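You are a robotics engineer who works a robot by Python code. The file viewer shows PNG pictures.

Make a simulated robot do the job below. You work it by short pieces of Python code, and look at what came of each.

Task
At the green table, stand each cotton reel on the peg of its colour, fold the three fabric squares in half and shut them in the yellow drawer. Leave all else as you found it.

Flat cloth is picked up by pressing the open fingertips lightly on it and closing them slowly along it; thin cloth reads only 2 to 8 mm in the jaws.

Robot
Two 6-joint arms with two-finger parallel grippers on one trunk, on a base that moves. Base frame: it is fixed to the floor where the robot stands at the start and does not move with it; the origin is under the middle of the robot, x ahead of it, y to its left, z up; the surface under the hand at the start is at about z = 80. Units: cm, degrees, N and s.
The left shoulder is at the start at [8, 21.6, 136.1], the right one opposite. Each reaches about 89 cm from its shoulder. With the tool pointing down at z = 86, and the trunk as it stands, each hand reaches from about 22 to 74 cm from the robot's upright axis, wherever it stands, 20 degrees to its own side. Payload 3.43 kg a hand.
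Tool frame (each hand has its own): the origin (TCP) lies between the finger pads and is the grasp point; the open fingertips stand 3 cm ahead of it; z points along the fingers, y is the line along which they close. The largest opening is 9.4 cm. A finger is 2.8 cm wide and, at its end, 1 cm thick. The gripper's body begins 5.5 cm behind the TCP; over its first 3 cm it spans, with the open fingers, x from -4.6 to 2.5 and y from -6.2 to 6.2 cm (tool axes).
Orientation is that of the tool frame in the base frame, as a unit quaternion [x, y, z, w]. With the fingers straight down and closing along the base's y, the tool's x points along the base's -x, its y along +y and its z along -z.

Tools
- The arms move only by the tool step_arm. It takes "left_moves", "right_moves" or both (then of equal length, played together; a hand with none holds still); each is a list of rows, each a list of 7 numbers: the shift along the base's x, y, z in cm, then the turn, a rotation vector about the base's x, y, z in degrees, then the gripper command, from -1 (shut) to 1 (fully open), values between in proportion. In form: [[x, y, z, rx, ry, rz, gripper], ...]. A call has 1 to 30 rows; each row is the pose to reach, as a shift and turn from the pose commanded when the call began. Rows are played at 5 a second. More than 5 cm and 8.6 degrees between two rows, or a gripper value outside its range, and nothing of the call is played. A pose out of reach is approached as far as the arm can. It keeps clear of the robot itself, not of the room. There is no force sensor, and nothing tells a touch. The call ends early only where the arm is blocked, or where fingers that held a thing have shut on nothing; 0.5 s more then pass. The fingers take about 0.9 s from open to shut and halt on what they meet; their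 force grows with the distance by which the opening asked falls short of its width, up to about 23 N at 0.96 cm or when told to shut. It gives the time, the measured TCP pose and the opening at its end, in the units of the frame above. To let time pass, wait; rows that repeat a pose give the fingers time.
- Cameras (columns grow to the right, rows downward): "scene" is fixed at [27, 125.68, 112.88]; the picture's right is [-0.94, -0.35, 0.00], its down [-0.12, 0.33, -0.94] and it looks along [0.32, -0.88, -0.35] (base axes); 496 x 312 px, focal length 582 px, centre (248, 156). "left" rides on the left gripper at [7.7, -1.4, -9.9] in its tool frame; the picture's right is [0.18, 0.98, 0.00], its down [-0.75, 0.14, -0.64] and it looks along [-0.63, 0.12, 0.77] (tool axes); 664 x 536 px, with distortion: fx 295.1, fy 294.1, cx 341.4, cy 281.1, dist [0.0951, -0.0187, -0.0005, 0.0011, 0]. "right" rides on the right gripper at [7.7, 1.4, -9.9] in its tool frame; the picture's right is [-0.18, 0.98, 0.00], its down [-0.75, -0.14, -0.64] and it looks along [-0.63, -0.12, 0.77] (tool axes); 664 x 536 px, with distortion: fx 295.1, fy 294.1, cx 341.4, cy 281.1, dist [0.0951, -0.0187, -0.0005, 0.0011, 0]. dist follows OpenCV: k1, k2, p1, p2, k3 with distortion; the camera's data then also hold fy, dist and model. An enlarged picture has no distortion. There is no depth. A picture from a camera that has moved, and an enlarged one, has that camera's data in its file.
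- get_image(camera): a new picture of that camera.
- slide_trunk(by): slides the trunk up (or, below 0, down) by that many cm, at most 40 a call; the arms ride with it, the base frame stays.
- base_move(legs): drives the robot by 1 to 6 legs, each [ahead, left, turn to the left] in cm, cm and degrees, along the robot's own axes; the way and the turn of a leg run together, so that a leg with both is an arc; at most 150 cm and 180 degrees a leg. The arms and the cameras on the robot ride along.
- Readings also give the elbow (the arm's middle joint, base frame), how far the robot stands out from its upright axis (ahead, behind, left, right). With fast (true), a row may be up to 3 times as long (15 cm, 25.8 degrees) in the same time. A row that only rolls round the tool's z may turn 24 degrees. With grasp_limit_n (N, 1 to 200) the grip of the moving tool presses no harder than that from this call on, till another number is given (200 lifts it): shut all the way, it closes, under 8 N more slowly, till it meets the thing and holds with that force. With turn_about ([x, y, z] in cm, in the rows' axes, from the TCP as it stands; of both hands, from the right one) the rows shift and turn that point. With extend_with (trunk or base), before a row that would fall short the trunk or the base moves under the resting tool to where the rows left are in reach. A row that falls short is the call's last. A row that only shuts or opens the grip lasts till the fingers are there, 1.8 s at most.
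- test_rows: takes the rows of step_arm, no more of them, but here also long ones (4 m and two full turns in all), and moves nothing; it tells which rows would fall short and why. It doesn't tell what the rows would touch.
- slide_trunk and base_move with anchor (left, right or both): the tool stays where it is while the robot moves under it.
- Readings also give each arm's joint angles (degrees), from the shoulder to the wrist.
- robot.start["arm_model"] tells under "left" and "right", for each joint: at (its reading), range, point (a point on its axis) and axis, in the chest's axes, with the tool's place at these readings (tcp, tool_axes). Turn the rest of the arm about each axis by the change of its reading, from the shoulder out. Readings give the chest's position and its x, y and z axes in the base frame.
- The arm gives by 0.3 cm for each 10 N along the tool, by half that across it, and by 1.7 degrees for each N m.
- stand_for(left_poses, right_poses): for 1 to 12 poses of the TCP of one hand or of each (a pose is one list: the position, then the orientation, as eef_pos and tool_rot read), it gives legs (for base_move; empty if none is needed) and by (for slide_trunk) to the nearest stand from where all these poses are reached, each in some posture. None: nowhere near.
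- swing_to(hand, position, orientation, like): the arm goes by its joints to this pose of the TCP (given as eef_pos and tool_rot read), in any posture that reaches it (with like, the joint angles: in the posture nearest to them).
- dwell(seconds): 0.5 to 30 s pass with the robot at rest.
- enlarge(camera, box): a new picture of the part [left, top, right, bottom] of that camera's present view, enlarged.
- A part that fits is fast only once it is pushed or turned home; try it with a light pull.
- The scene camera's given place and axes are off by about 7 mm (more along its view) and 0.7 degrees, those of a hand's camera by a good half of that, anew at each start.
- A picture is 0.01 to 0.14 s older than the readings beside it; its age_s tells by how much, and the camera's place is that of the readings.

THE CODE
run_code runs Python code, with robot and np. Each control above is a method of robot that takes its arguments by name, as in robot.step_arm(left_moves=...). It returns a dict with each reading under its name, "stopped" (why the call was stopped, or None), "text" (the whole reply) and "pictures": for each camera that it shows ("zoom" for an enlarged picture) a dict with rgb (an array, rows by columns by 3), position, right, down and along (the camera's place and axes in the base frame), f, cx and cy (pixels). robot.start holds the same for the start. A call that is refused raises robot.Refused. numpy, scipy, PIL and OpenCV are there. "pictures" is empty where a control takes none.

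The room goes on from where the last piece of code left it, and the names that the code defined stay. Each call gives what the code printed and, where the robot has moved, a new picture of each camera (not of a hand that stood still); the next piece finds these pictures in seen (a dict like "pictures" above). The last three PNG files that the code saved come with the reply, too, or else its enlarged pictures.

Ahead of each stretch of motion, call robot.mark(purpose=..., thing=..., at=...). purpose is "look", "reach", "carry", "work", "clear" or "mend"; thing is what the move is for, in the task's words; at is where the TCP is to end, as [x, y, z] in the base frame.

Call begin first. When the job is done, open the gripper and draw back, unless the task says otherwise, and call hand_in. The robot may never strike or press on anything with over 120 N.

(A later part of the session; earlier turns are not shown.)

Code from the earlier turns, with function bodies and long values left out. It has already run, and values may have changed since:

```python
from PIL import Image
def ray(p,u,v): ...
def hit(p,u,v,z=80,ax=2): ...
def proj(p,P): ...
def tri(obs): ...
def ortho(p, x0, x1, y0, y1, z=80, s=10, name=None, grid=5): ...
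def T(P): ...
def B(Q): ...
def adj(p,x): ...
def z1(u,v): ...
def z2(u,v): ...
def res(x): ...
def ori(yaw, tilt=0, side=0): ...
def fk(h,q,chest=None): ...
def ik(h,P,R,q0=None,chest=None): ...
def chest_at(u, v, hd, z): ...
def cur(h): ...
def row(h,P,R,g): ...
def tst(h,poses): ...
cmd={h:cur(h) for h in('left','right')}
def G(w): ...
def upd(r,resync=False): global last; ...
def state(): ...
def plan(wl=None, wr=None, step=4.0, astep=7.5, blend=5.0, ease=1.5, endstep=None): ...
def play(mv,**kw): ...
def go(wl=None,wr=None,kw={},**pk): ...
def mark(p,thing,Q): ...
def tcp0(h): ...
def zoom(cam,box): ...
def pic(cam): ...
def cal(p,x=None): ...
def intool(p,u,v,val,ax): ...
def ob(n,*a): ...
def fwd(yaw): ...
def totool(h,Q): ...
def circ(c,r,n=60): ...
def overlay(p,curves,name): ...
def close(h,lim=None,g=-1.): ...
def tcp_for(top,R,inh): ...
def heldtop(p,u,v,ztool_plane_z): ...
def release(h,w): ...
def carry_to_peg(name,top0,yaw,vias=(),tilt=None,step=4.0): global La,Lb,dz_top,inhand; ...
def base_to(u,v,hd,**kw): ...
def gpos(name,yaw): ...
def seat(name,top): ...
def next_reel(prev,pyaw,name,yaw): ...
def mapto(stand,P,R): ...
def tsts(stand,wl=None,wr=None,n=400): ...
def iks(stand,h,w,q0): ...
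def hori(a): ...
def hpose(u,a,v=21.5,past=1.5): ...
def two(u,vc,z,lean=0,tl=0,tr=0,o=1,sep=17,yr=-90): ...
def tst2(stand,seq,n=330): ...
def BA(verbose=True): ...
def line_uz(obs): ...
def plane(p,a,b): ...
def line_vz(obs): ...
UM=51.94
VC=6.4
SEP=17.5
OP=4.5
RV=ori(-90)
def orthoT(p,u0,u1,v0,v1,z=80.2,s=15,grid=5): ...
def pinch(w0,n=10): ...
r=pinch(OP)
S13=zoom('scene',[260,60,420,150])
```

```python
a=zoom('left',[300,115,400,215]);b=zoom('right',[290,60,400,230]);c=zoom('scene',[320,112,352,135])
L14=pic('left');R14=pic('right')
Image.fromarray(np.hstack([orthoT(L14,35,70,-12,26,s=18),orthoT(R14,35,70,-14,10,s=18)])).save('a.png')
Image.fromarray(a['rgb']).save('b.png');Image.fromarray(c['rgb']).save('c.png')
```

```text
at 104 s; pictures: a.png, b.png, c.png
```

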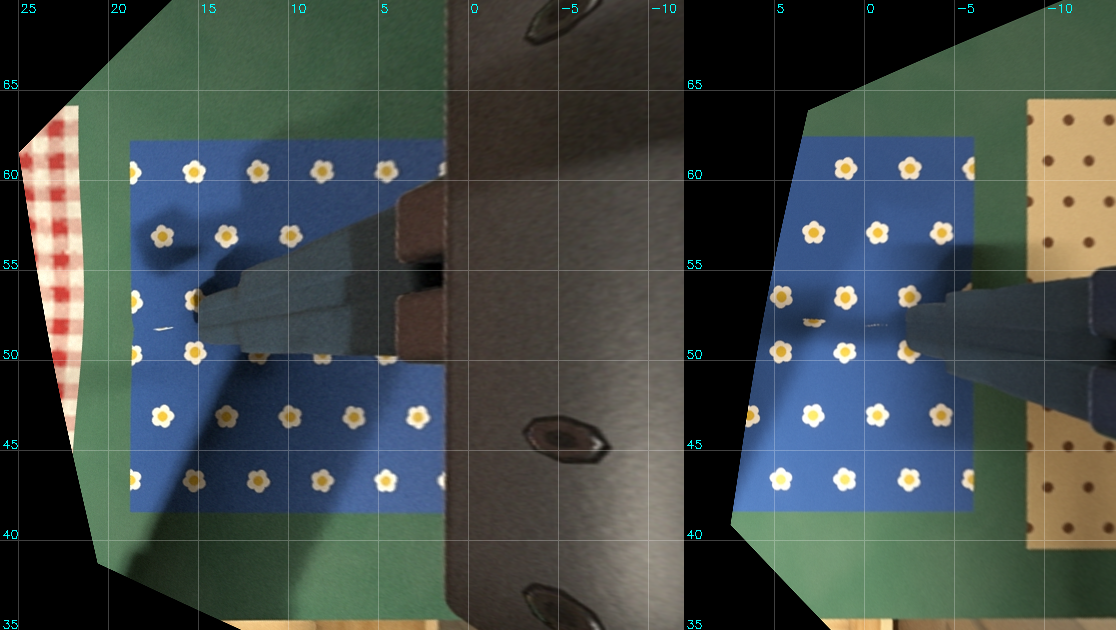

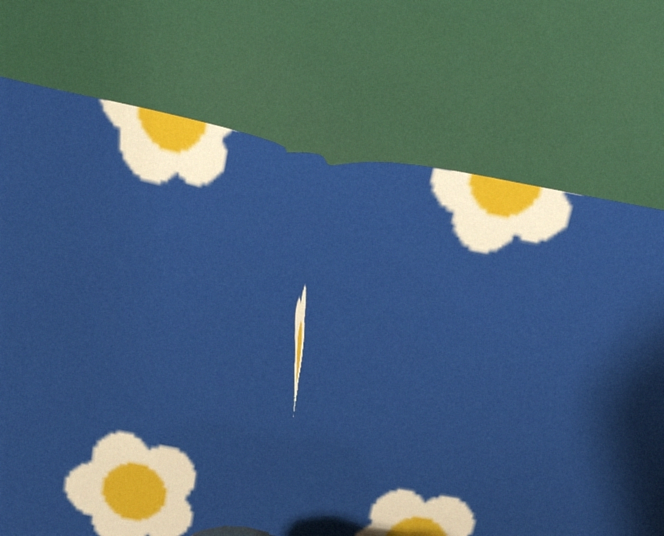

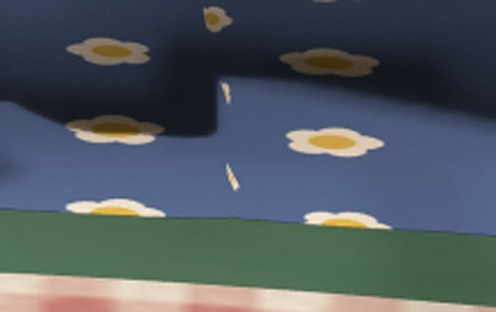

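```python
import time
mark('mend','blue fabric square',(UM,VC+SEP/2,83.05))
t0=time.time()
go([((UM,VC+SEP/2,84.3),RV,4.6),((UM,VC+SEP/2,83.03),RV,4.6)],[((UM,VC-SEP/2,84.3),RV,4.6),((UM,VC-SEP/2,83.07),RV,4.6)],step=0.5,ease=1,blend=.2);state()
def ramp(w0,w1,n,hands=('left','right'),**kw):
    rows=[[0,0,0.01*((n-1-i)%2),0,0,0,G(w)] for i,w in enumerate(np.linspace(w0,w1,n+1)[1:])]
    return play({h+'_moves':rows for h in hands},**kw)
ramp(4.6,8.9,10);state();print(time.time()-t0)
L15=pic('left') if False else None
```

```text
left T [51.95 15.15 83.09] w 4.56 off cmd [0.01 0.   0.06] 0.17 q [-23.3, 33.8, 0.0, 62.3, 0.0, -95.9, -67.0]
right T [51.96 -2.34 83.13] w 4.61 off cmd [0.02 0.01 0.06] 0.13 q [-4.3, 25.4, 0.0, 76.3, -0.1, -101.6, 94.6]
t 105.6 chest T [ -6.79  15.01 131.99] stopped None
left T [52.   15.11 83.09] w 8.83 off cmd [ 0.06 -0.04  0.06] 0.17 q [-23.3, 34.0, 0.0, 61.9, 0.1, -95.8, -67.1]
right T [52.   -2.36 83.13] w 8.86 off cmd [ 0.06 -0.01  0.06] 0.11 q [-4.2, 25.5, 0.0, 76.2, 0.1, -101.5, 94.6]
t 110.0 chest T [ -6.81  15.01 131.99] stopped None
30.201695203781128
at 110 s; pictures: scene, right, left
```

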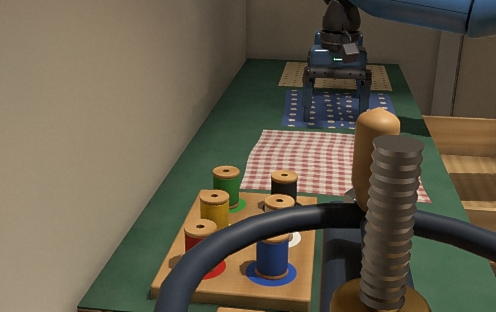

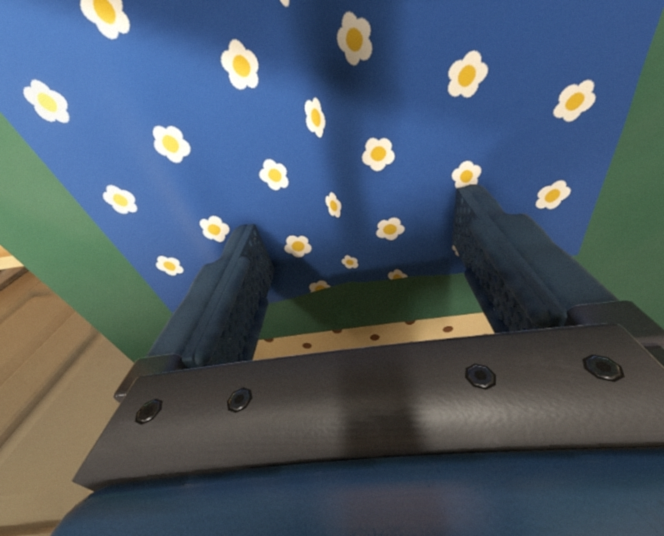

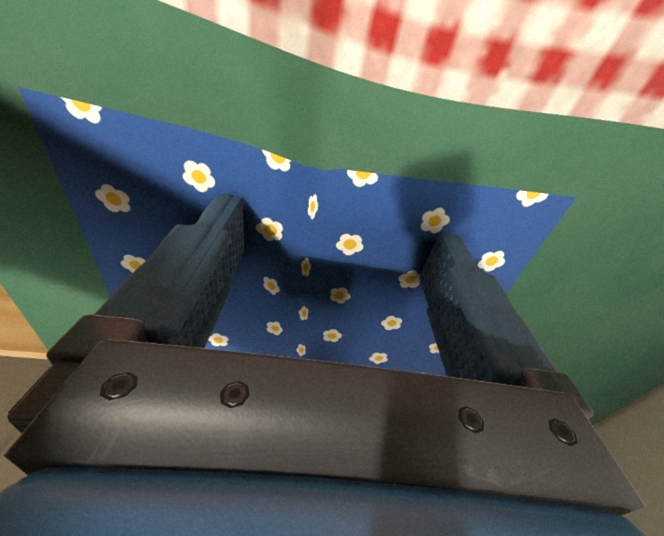

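```python
L15=pic('left');R15=pic('right')
a=zoom('left',[240,120,420,290]);c=zoom('scene',[300,100,380,140])
Image.fromarray(np.hstack([orthoT(L15,35,70,-6,26,s=18),orthoT(R15,35,70,-14,10,s=18)])).save('a.png')
Image.fromarray(a['rgb']).save('b.png');Image.fromarray(c['rgb']).save('c.png')
```

```text
at 110 s; pictures: a.png, b.png, c.png
```

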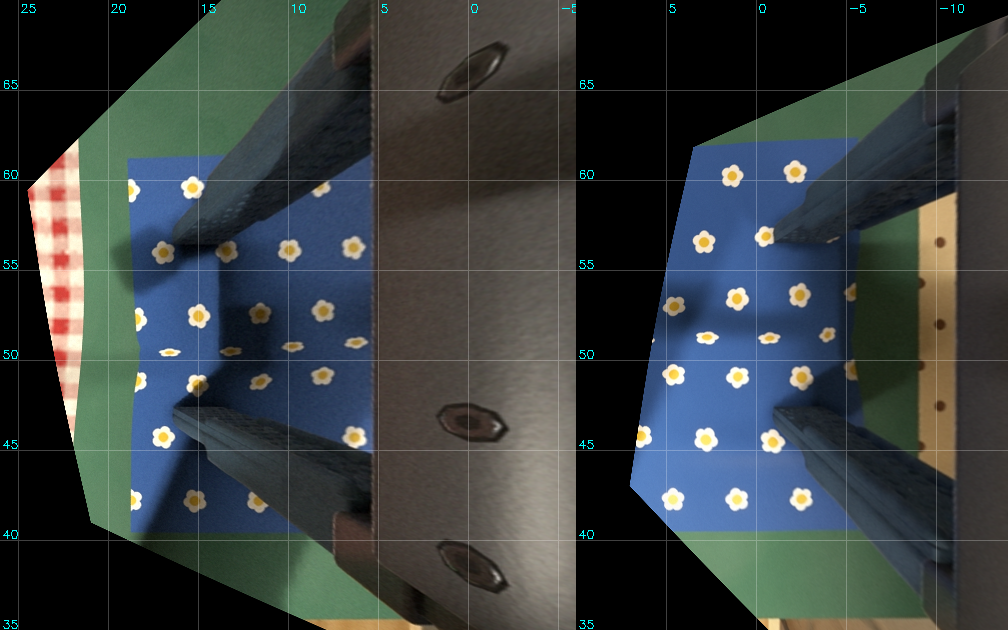

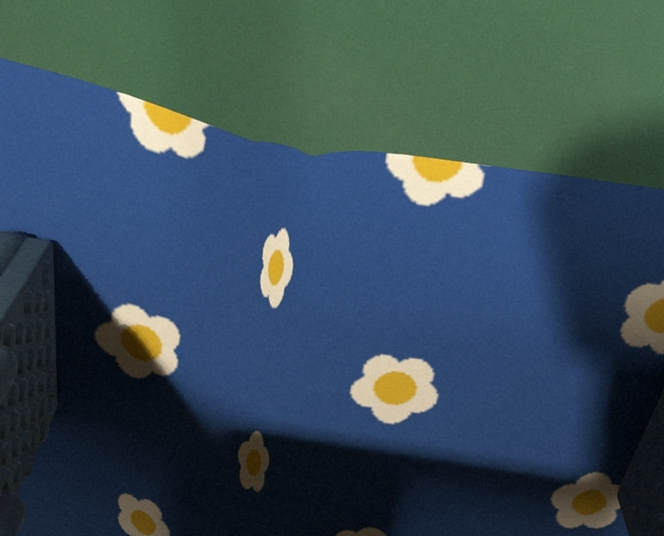

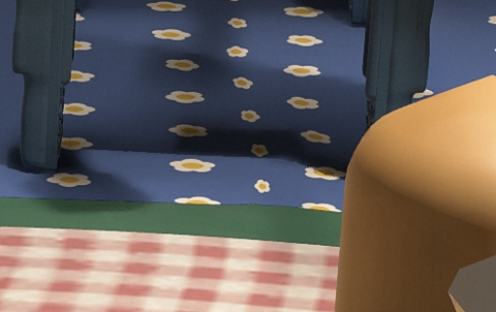

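```python
for n,pa,pc in(('c1',(276,268),(262,186)),('c2',(253,461),(259,151)),('far1',(395,388),(192,166)),('near1',(141,343),(322,173))):
    P,e=tri([(cal(a),*pa),(cal(c),*pc)]);print(n,T(P),e)
a2=zoom('right',[230,80,470,320]);c2=zoom('scene',[305,80,375,125]);a3=zoom('left',[180,200,460,370])
```

```text
c1 [50.52 16.56 80.15] [0.07, 0.07]
c2 [50.58 13.13 80.12] [0.07, 0.07]
far1 [52.55 14.92 80.11] [0.06, 0.06]
near1 [48.75 15.02 80.16] [0.1, 0.1]
at 110 s; pictures: 223_zoom.png, 224_zoom.png, 225_zoom.png
```

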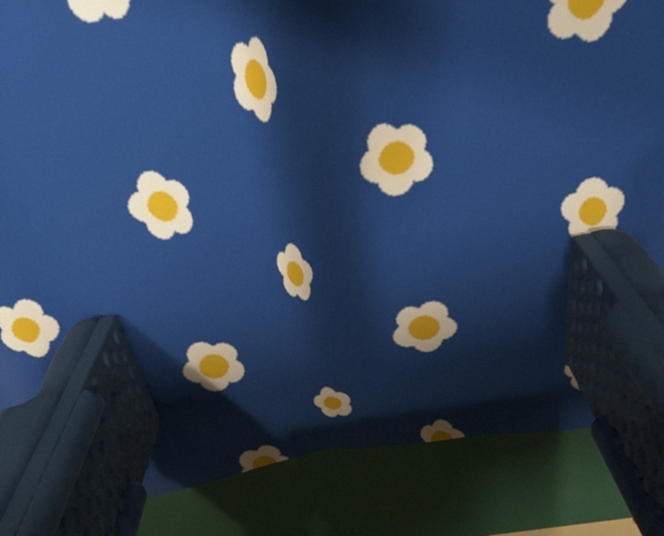

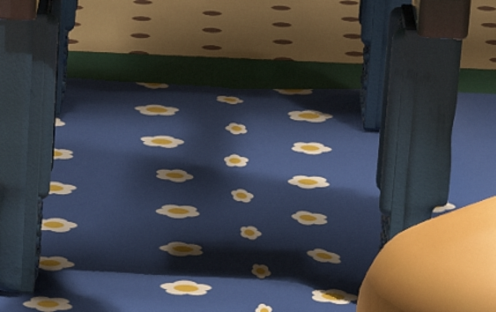

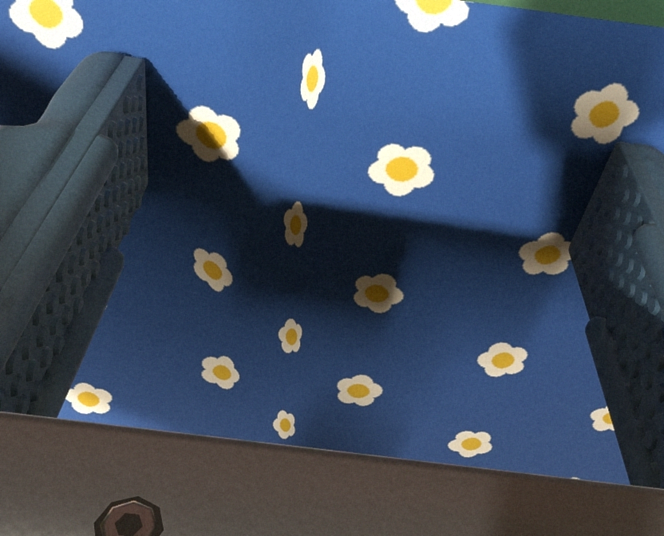

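```python
vl,vr=VC+SEP/2,VC-SEP/2
mark('mend','blue fabric square',(50.6,vl,82.8))
go([((UM,vl,84.0),RV,8.9),((50.6,vl,84.0),RV,4.0)],[((UM,vr,84.0),RV,8.9),((51.25,vr,84.0),RV,4.0)],step=1,ease=1,blend=.2)
go([((50.6,vl,82.8),RV,4.0)],[((51.25,vr,82.84),RV,4.0)],step=0.5,ease=1);state()
ramp(4.0,8.2,10);state()
def look3(ul=(35,70,-6,26),ur=(35,70,-14,10),sb=[290,85,400,140]):
    Lq=robot.get_image(camera='left')['pictures']['left'];Lq['cam']='left';Lq['tcp']=cur('left')
    Rq=robot.get_image(camera='right')['pictures']['right'];Rq['cam']='right';Rq['tcp']=cur('right')
    Image.fromarray(np.hstack([orthoT(Lq,*ul,s=18),orthoT(Rq,*ur,s=18)])).save('a.png')
    c=zoom('scene',sb);Image.fromarray(c['rgb']).save('c.png');return Lq,Rq,c
_=look3()
```

```text
left T [50.62 15.11 83.09] w 3.91 off cmd [ 0.02 -0.04  0.29] 0.13 q [-23.9, 31.6, 0.0, 65.8, -0.1, -97.5, -66.4]
right T [51.31 -2.32 83.13] w 4.03 off cmd [0.06 0.03 0.29] 0.16 q [-4.3, 24.4, 0.0, 77.7, 0.0, -102.0, 94.7]
t 112.9 chest T [ -6.93  15.04 131.99] stopped None
left T [50.75 15.12 83.09] w 8.09 off cmd [ 0.15 -0.03  0.29] 0.33 q [-23.9, 31.7, 0.0, 65.9, -0.1, -97.5, -66.3]
right T [51.44 -2.34 83.13] w 8.14 off cmd [0.19 0.01 0.29] 0.17 q [-4.3, 24.4, 0.0, 77.8, 0.0, -102.0, 94.7]
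t 117.9 chest T [ -6.8   15.02 131.99] stopped None
at 118 s; pictures: scene, right, left, a.png, c.png
```

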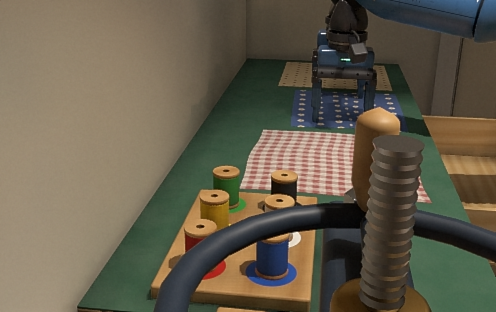

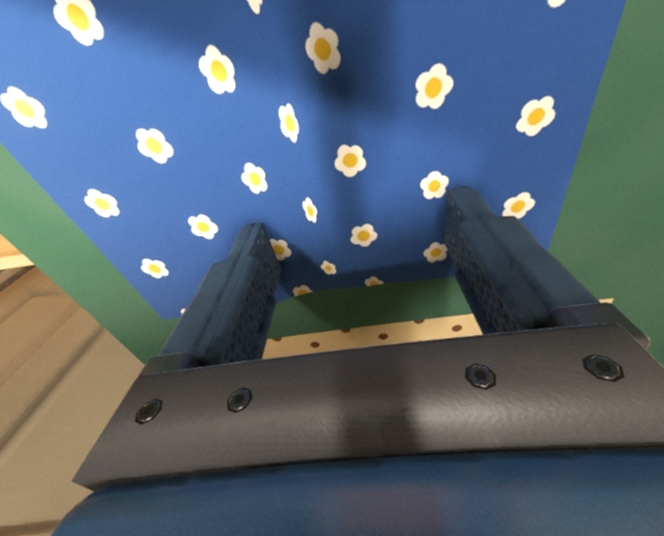

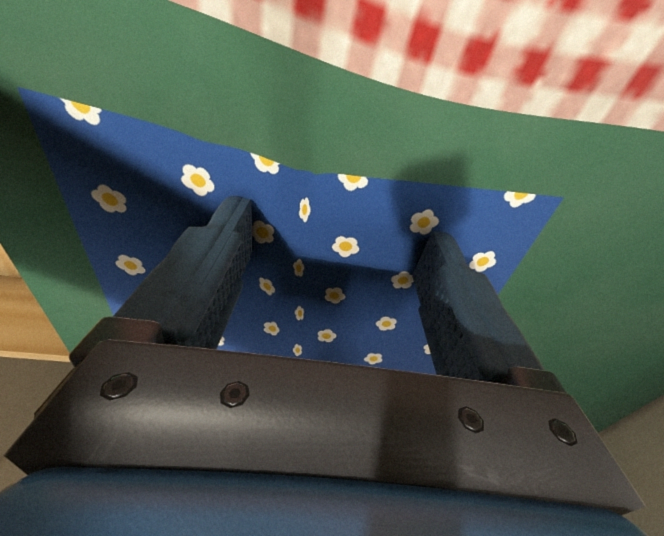

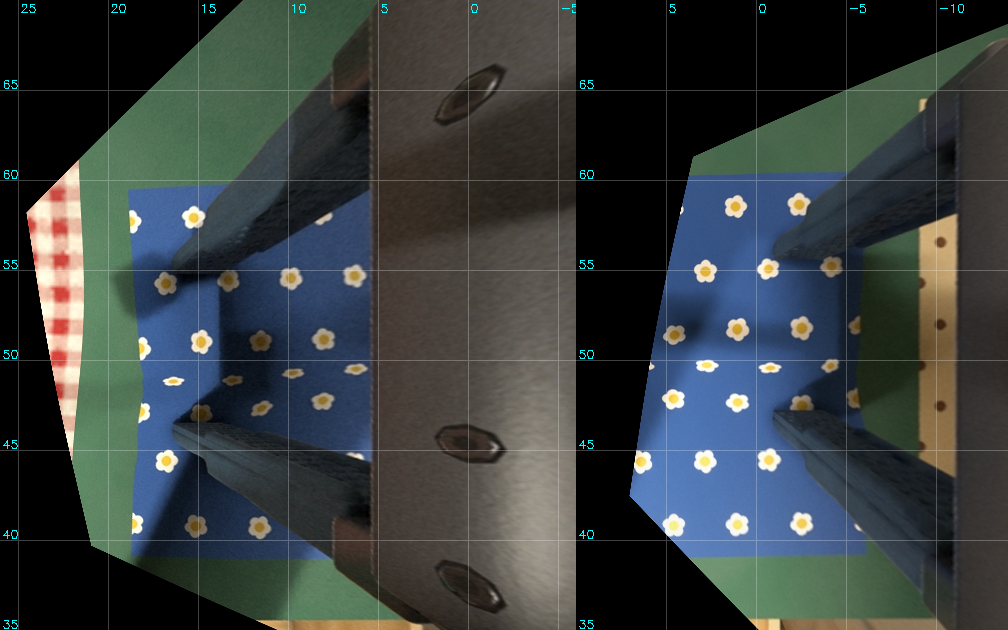

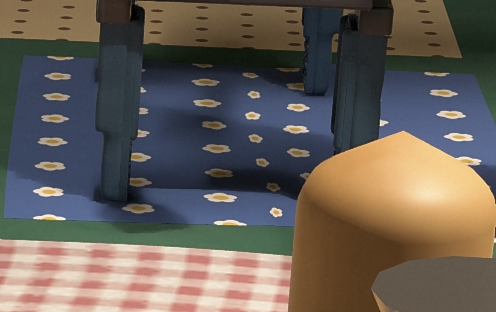

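```python
ul,ur=59.65-3.15,60.45-3.15
mark('mend','blue fabric square',(ul,vl,83.0))
go([((50.6,vl,84.6),RV,None),((ul,vl,84.6),RV,6.8),((ul,vl,83.0),RV,6.8)],[((51.25,vr,84.6),RV,None),((ur,vr,84.6),RV,6.8),((ur,vr,83.04),RV,6.8)],step=1.2,ease=1.5,blend=.7);state()
ramp(6.8,6.0,2);state()
_=look3(sb=[270,80,380,135])
```

```text
left T [56.54 15.12 83.06] w 6.77 off cmd [ 0.04 -0.03  0.06] 0.39 q [-21.6, 44.8, 0.0, 42.3, -0.1, -87.5, -68.5]
right T [57.41 -2.36 83.11] w 6.72 off cmd [ 0.11 -0.01  0.07] 0.32 q [-3.8, 36.1, 0.0, 58.2, 0.0, -94.6, 94.2]
t 120.5 chest T [ -6.82  15.01 131.99] stopped None
left T [56.42 15.13 83.07] w 6.0 off cmd [-0.08 -0.02  0.07] 0.27 q [-21.7, 44.5, 0.0, 42.9, -0.1, -87.6, -68.5]
right T [57.24 -2.36 83.11] w 6.02 off cmd [-0.06 -0.01  0.07] 0.16 q [-3.8, 35.8, 0.0, 58.7, 0.0, -94.7, 94.2]
t 121.3 chest T [ -6.89  15.01 131.99] stopped None
at 121 s; pictures: scene, right, left, a.png, c.png
```

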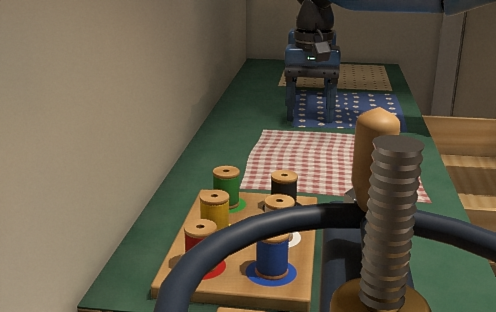

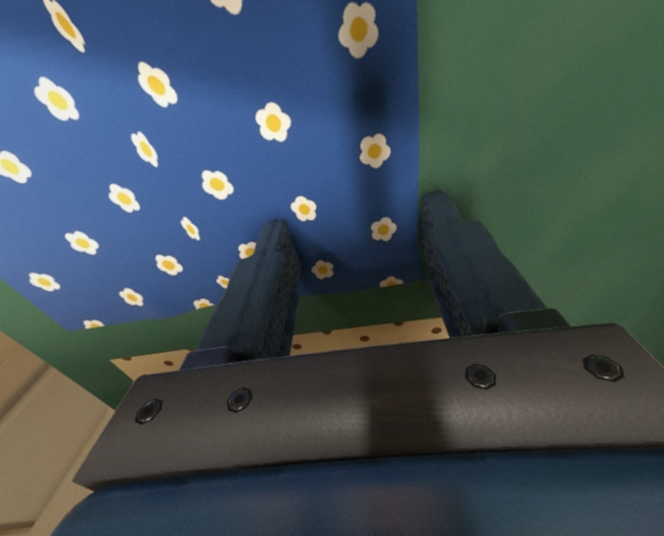

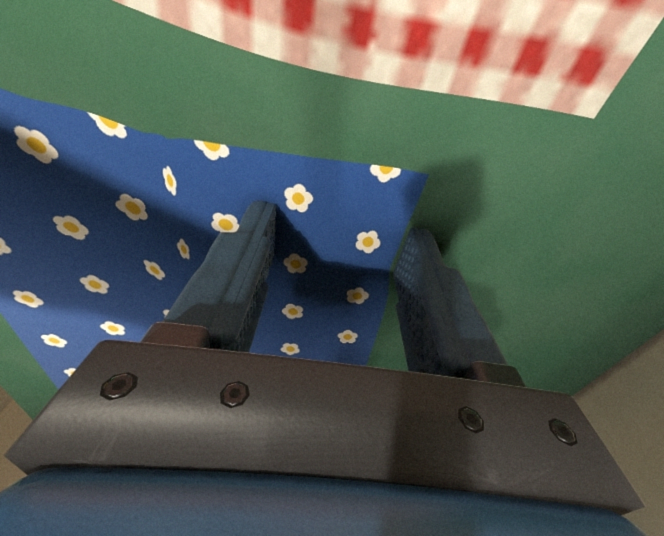

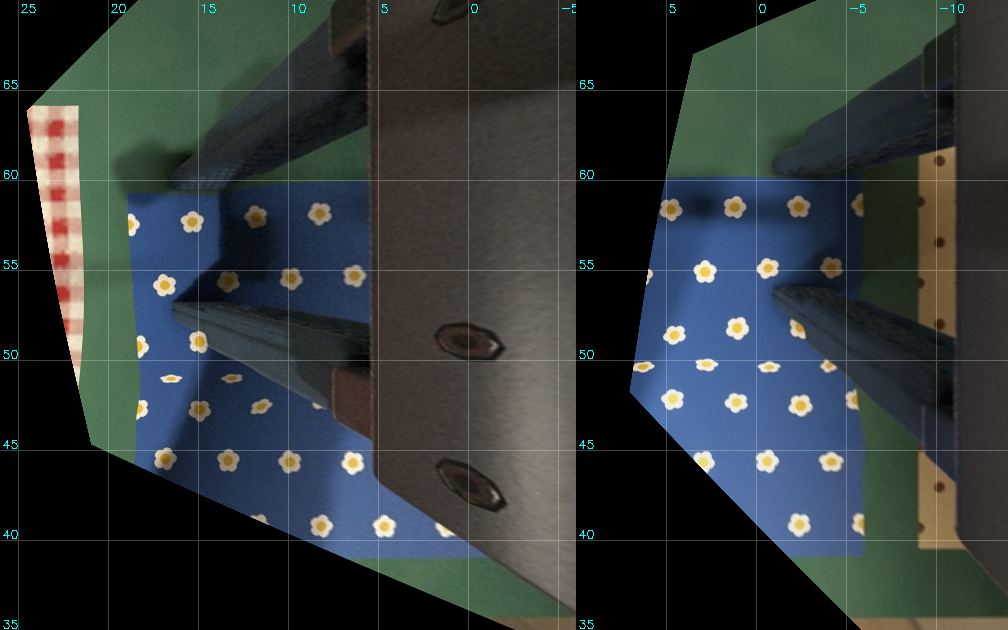

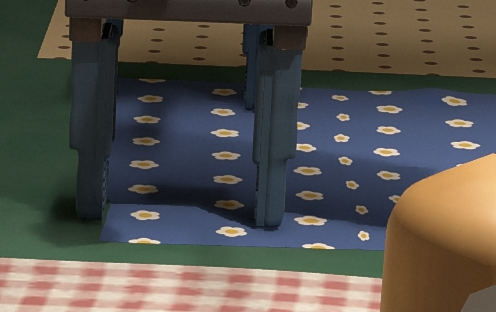

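```python
a=zoom('left',[180,140,460,300]);b=zoom('right',[240,130,480,330]);c=zoom('scene',[285,98,345,132])
```

```text
at 121 s; pictures: 242_zoom.png, 243_zoom.png, 244_zoom.png
```

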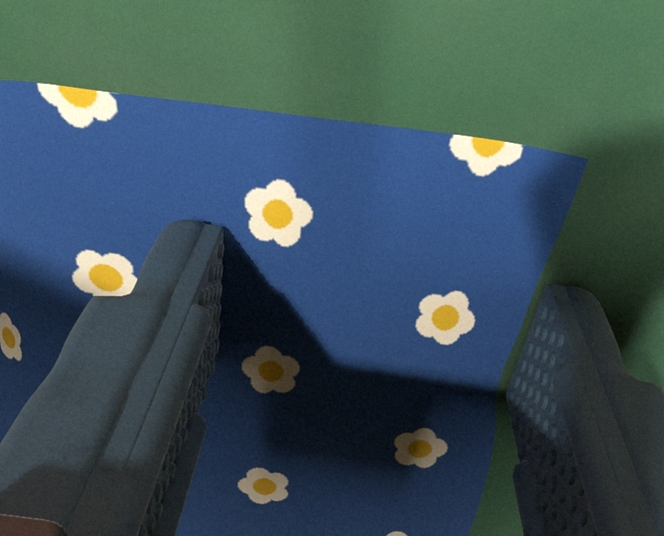

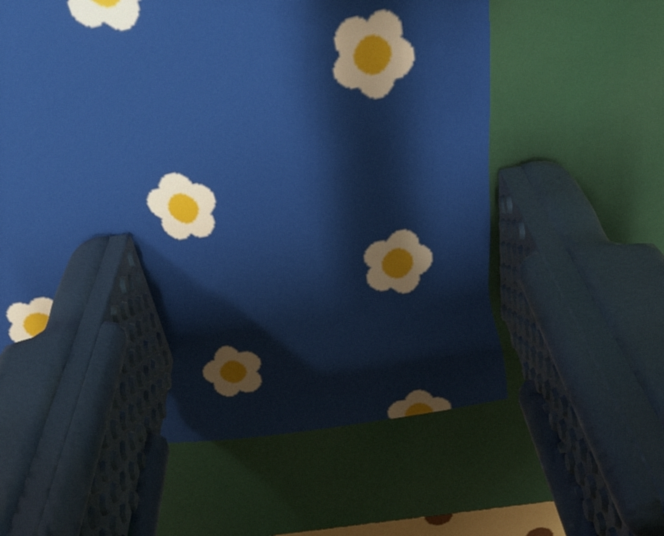

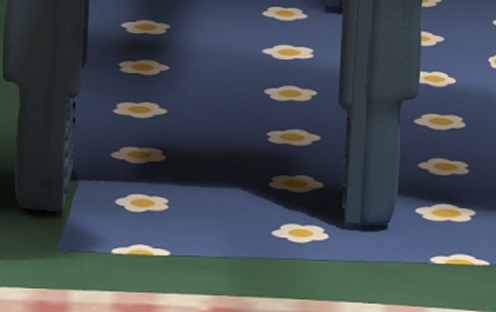

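```python
ramp(6.0,5.0,2);state()
_=look3(sb=[285,98,345,132])
```

```text
left T [56.43 15.13 83.07] w 4.82 off cmd [-0.07 -0.02  0.07] 0.47 q [-21.6, 44.6, 0.0, 42.7, 0.0, -87.6, -68.6]
right T [57.28 -2.34 83.1 ] w 5.06 off cmd [-0.02  0.01  0.06] 0.49 q [-3.8, 36.2, 0.0, 58.1, 0.0, -94.8, 94.2]
t 122.6 chest T [ -6.88  15.01 131.99] stopped None
at 123 s; pictures: scene, right, left, a.png, c.png
```

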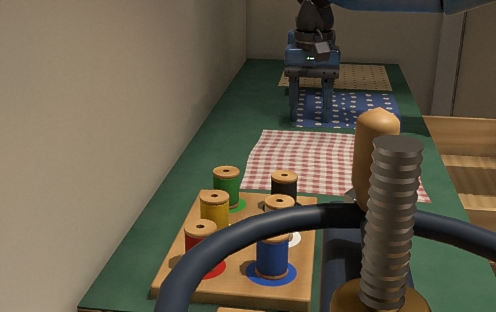

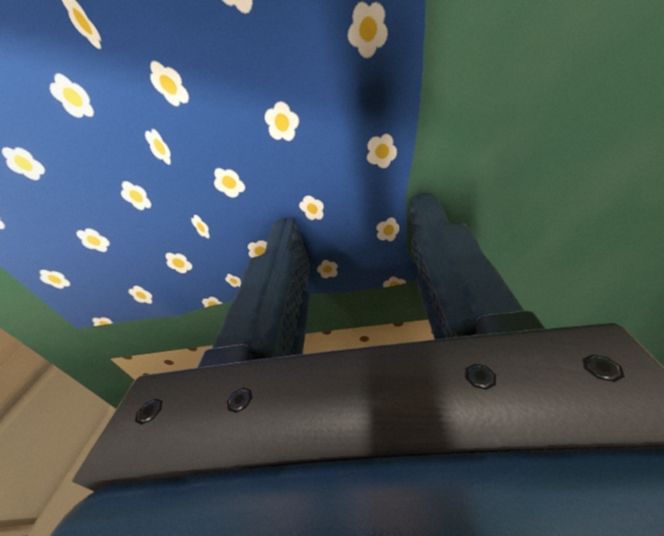

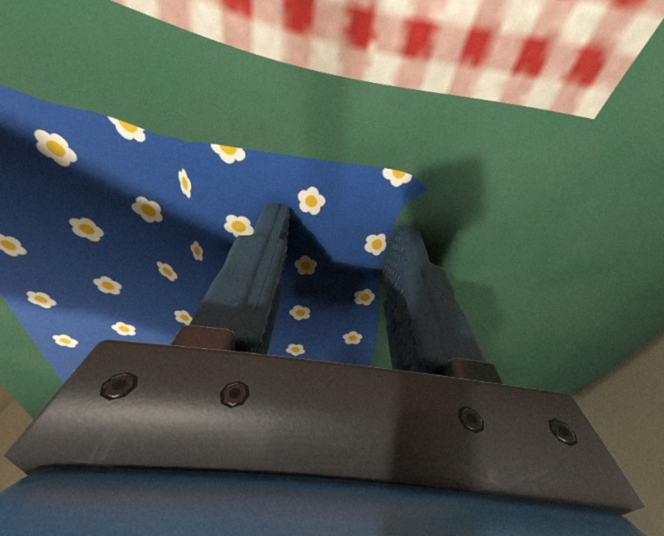

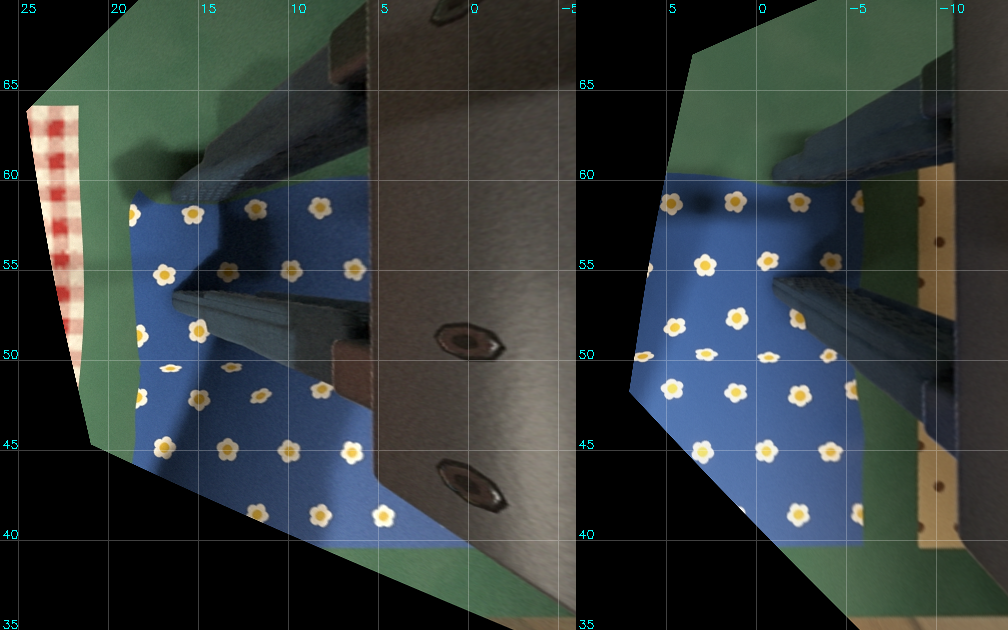

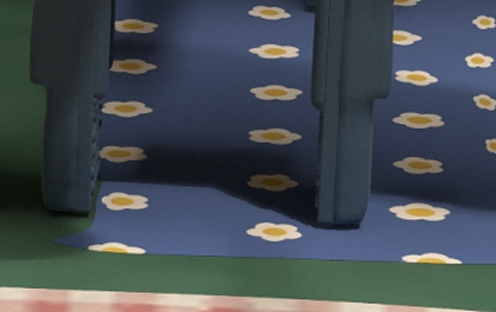

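```python
a=zoom('left',[330,150,450,270]);b=zoom('right',[340,120,460,300]);c=zoom('scene',[286,112,312,130])
```

```text
at 123 s; pictures: 250_zoom.png, 251_zoom.png, 252_zoom.png
```

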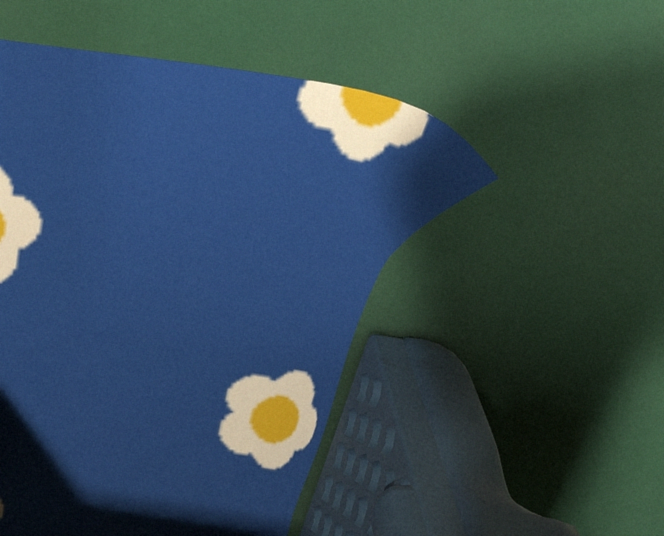

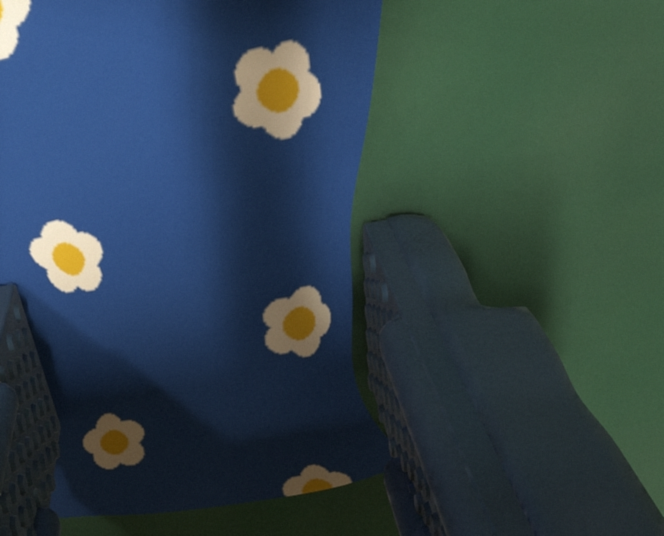

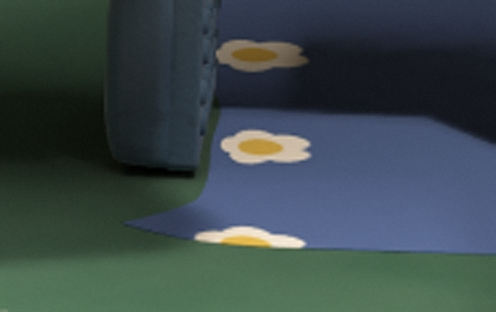

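```python
for n,pa,pc in(('corner',(497,177),(125,222)),('flower',(274,419),(260,147)),('edge flower',(372,95),(245,244))):
    P,e=tri([(cal(a),*pa),(cal(c),*pc)]);print(n,T(P),e)
print('pad corner',T(hit(cal(a),371,334,80.07)),'edge',T(hit(cal(a),352,350,80.15)))
```

```text
corner [59.54 18.29 80.17] [0.02, 0.02]
flower [58.21 15.26 80.15] [0.04, 0.04]
edge flower [58.17 18.79 80.15] [0.03, 0.03]
pad corner [58.9  16.41 80.07] edge [58.74 16.23 80.15]
at 123 s; pictures: none, as the robot has not moved
```

```python
def tipframe(h):
    p=T(cmd[h][0]);R=cmd[h][1];return p,R
def rock(u_near,v,zt,lean,w):
    # pose with the near fingertip's outer bottom edge at (u_near, v, zt)
    R=ori(-90,0,lean);y=T(R.apply([0,1,0]));z=T(R.apply([0,0,1]))
    return np.array([u_near,v,zt])+y*(w/2+0.8)-3*z,R,w
un_l=ul-2.5-0.8;un_r=ur-2.5-0.8
print(rock(un_l,vl,80.0,0,5.0)[0],rock(un_l,vl,80.0,6,4.7)[0])
mark('mend','blue fabric square',rock(un_l,vl,80.0,6,4.6)[0])
go([rock(un_l,vl,80.0,6,4.6)],[rock(un_r,vr,80.04,6,4.6)],step=.5,astep=1.5,ease=.5);state()
_=look3(sb=[285,98,345,132])
```

```text
[56.5  15.15 83.  ] [56.02 15.15 83.31]
left T [55.94 15.16 83.38] w 4.49 off cmd [-0.03  0.01  0.07] 0.45 q [-22.5, 38.0, 0.0, 55.2, -2.2, -88.1, -67.6]
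right T [56.81 -2.36 83.46] w 4.63 off cmd [ 0.04 -0.01  0.11] 0.26 q [-4.0, 30.3, 0.0, 68.6, -0.4, -92.8, 94.3]
t 124.4 chest T [ -6.84  15.02 131.99] stopped None
at 125 s; pictures: scene, right, left, a.png, c.png
```

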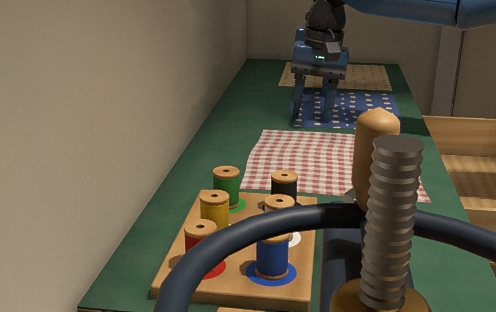

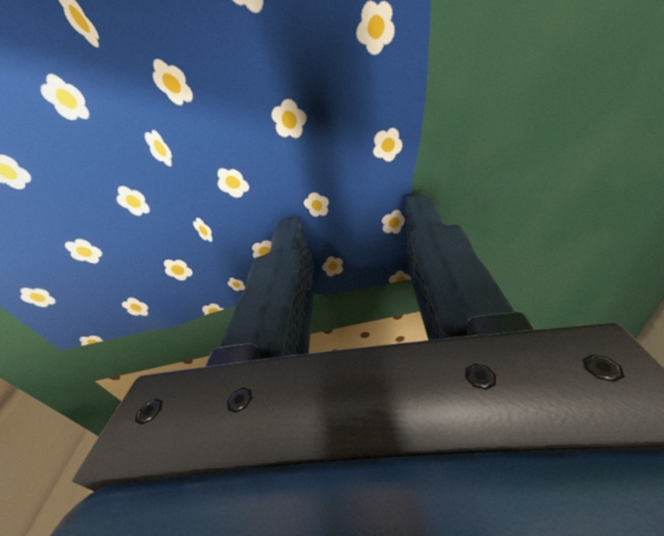

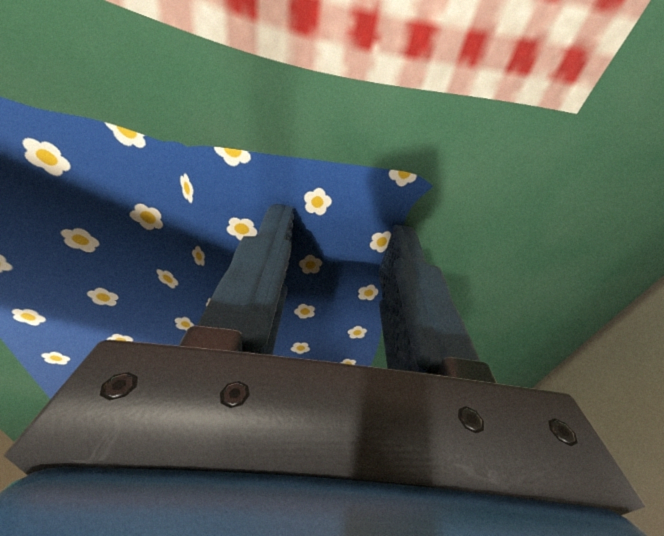

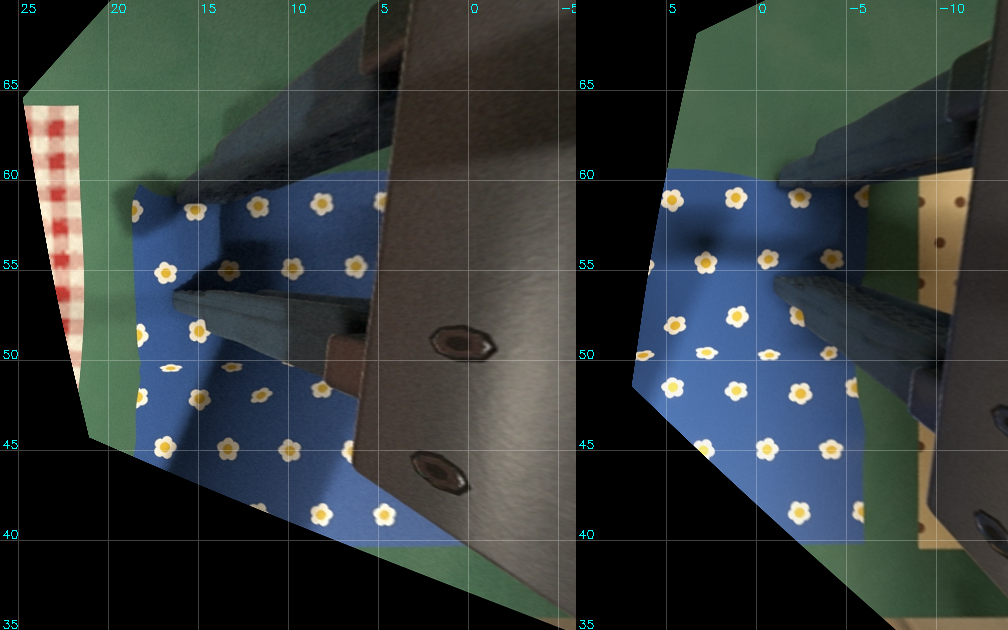

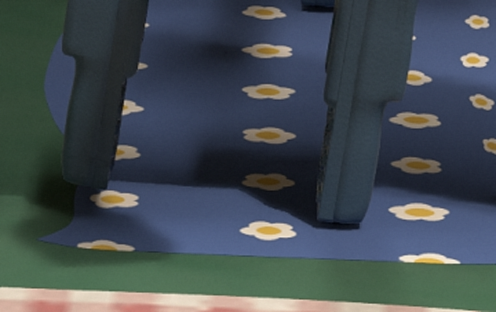

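```python
sl,sr=49.65,50.35
a0l,a0r=sl-3.1,sr-3.1
mark('mend','blue fabric square',(a0l,vl,83.0))
go([((55.5,vl,85),ori(-90,0,4),6),((a0l,vl,84.8),RV,9.2),((a0l,vl,82.98),RV,9.2)],[((56.3,vr,85),ori(-90,0,4),6),((a0r,vr,84.8),RV,9.2),((a0r,vr,83.02),RV,9.2)],step=1.5,ease=1.5,blend=.8);state()
mark('work','blue fabric square',(a0l-8,vl,83.0))
go([((a0l-8,vl,82.98),RV,None)],[((a0l-8,vr,83.02),RV,None)],step=.9,ease=1.5);state()
_=look3(ul=(25,60,-6,26),ur=(25,60,-14,10),sb=[300,75,496,190])
```

```text
left T [46.52 15.14 83.09] w 9.12 off cmd [-0.03 -0.01  0.11] 0.19 q [-25.8, 24.8, 0.0, 77.2, -0.1, -102.0, -64.8]
right T [47.23 -2.4  83.13] w 9.12 off cmd [-0.02 -0.05  0.11] 0.24 q [-4.8, 17.6, 0.0, 88.1, -0.2, -105.6, 95.0]
t 126.9 chest T [ -6.87  15.01 132.  ] stopped None
left T [38.67 15.12 83.06] w 9.17 off cmd [ 0.12 -0.03  0.08] 0.38 q [-30.3, 13.1, 0.0, 94.4, -0.3, -107.2, -60.3]
right T [38.62 -2.36 83.07] w 9.17 off cmd [ 0.07 -0.01  0.05] 0.74 q [-6.0, 3.9, 0.0, 106.3, -0.3, -109.5, 96.2]
t 129.8 chest T [ -6.78  15.02 131.99] stopped None
at 130 s; pictures: scene, right, left, a.png, c.png
```

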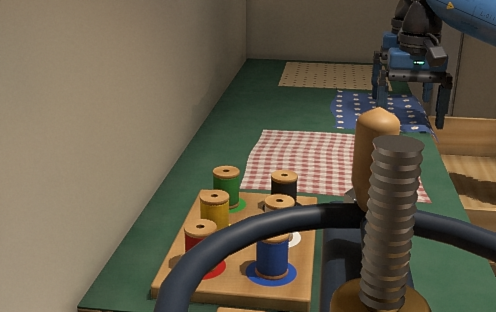

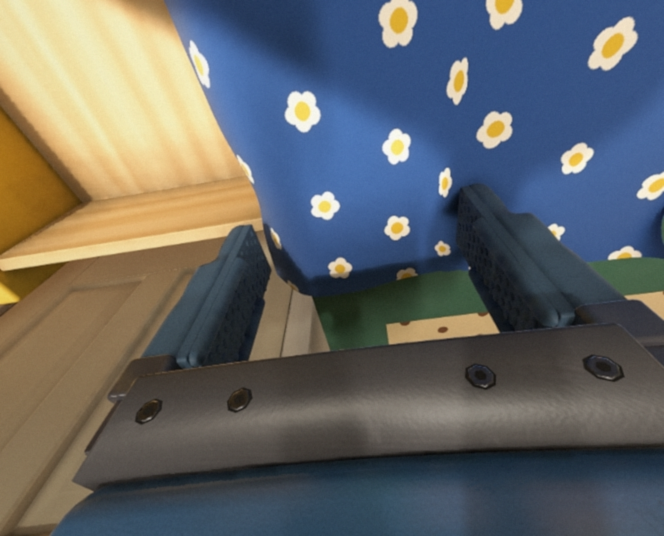

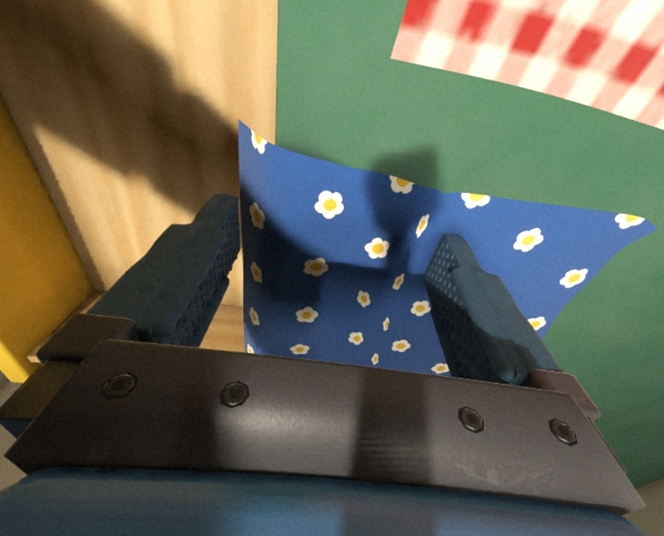

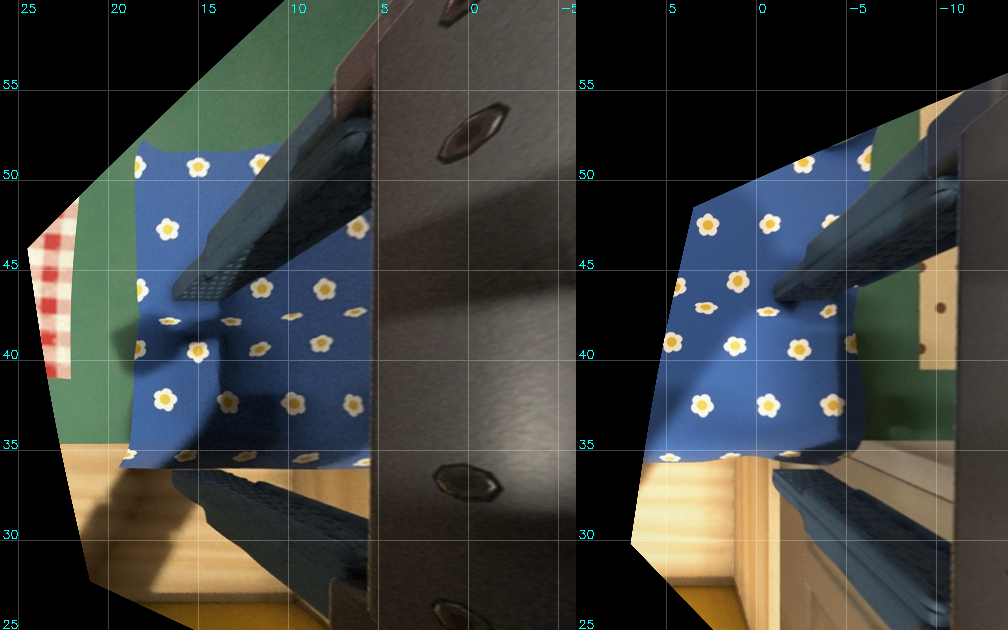

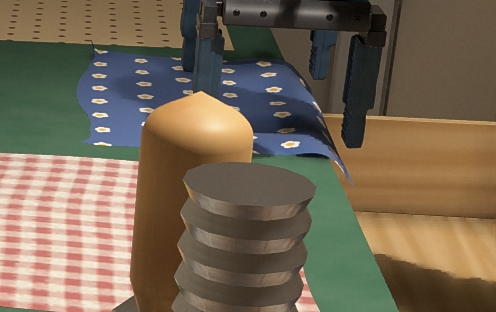

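```python
mark('work','blue fabric square',(31.4,vl,83.0))
go([((31.4,vl,82.98),RV,None)],[((31.1,vr,83.02),RV,None)],step=.8,ease=1.5);state()
_=look3(ul=(25,60,-6,26),ur=(25,60,-14,10),sb=[340,75,496,190])
```

```text
left T [31.48 15.15 83.06] w 9.17 off cmd [ 0.08 -0.    0.08] 0.38 q [-35.8, 3.8, 0.0, 106.4, -0.4, -109.9, -54.8]
right T [31.19 -2.37 83.06] w 9.17 off cmd [ 0.09 -0.02  0.04] 0.74 q [-7.6, -7.5, 0.0, 118.7, -0.3, -110.4, 97.9]
t 132.5 chest T [ -6.8   15.   131.99] stopped None
at 133 s; pictures: scene, right, left, a.png, c.png
```

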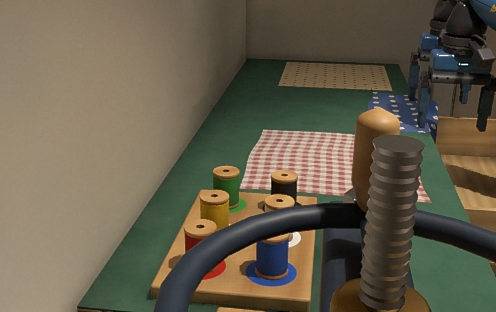

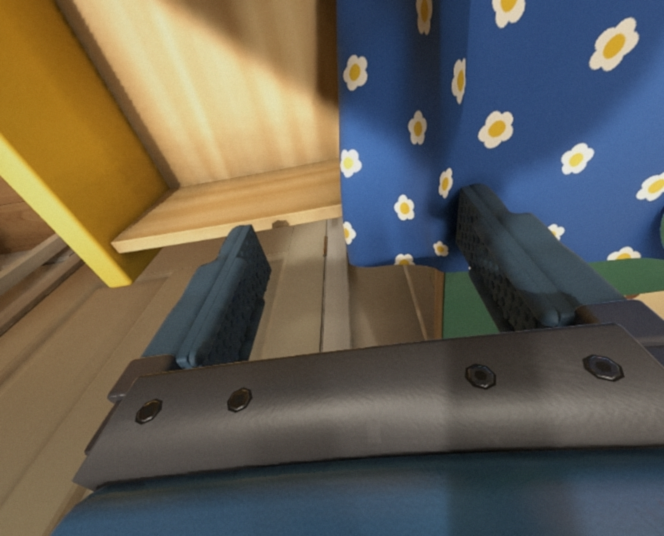

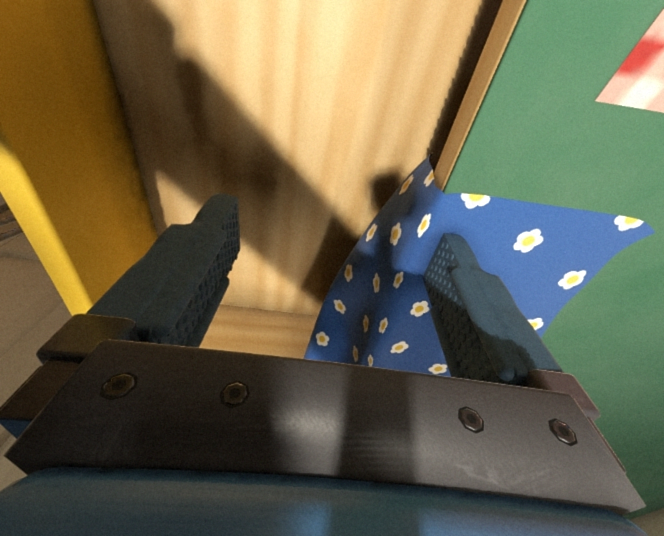

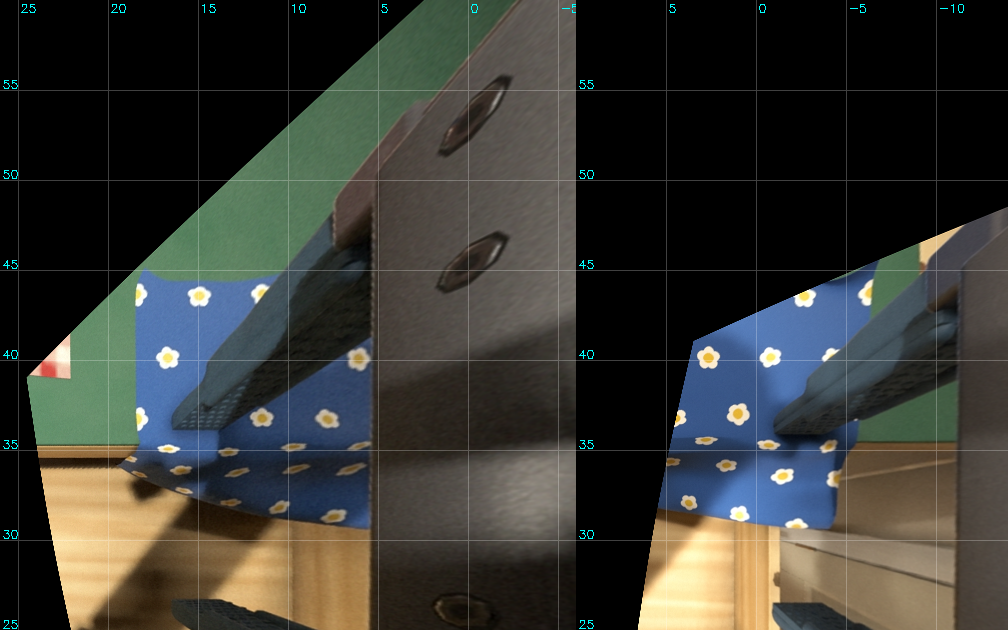

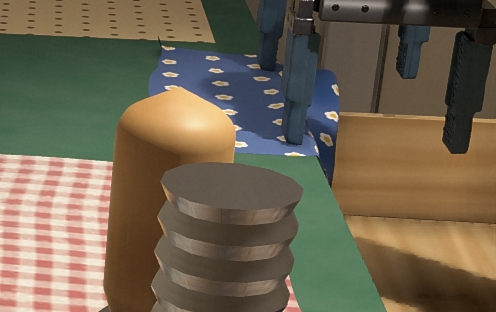

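```python
a=zoom('left',[290,140,500,380]);b=zoom('right',[320,0,560,290]);c=zoom('scene',[395,88,455,165])
```

```text
at 133 s; pictures: 273_zoom.png, 274_zoom.png, 275_zoom.png
```

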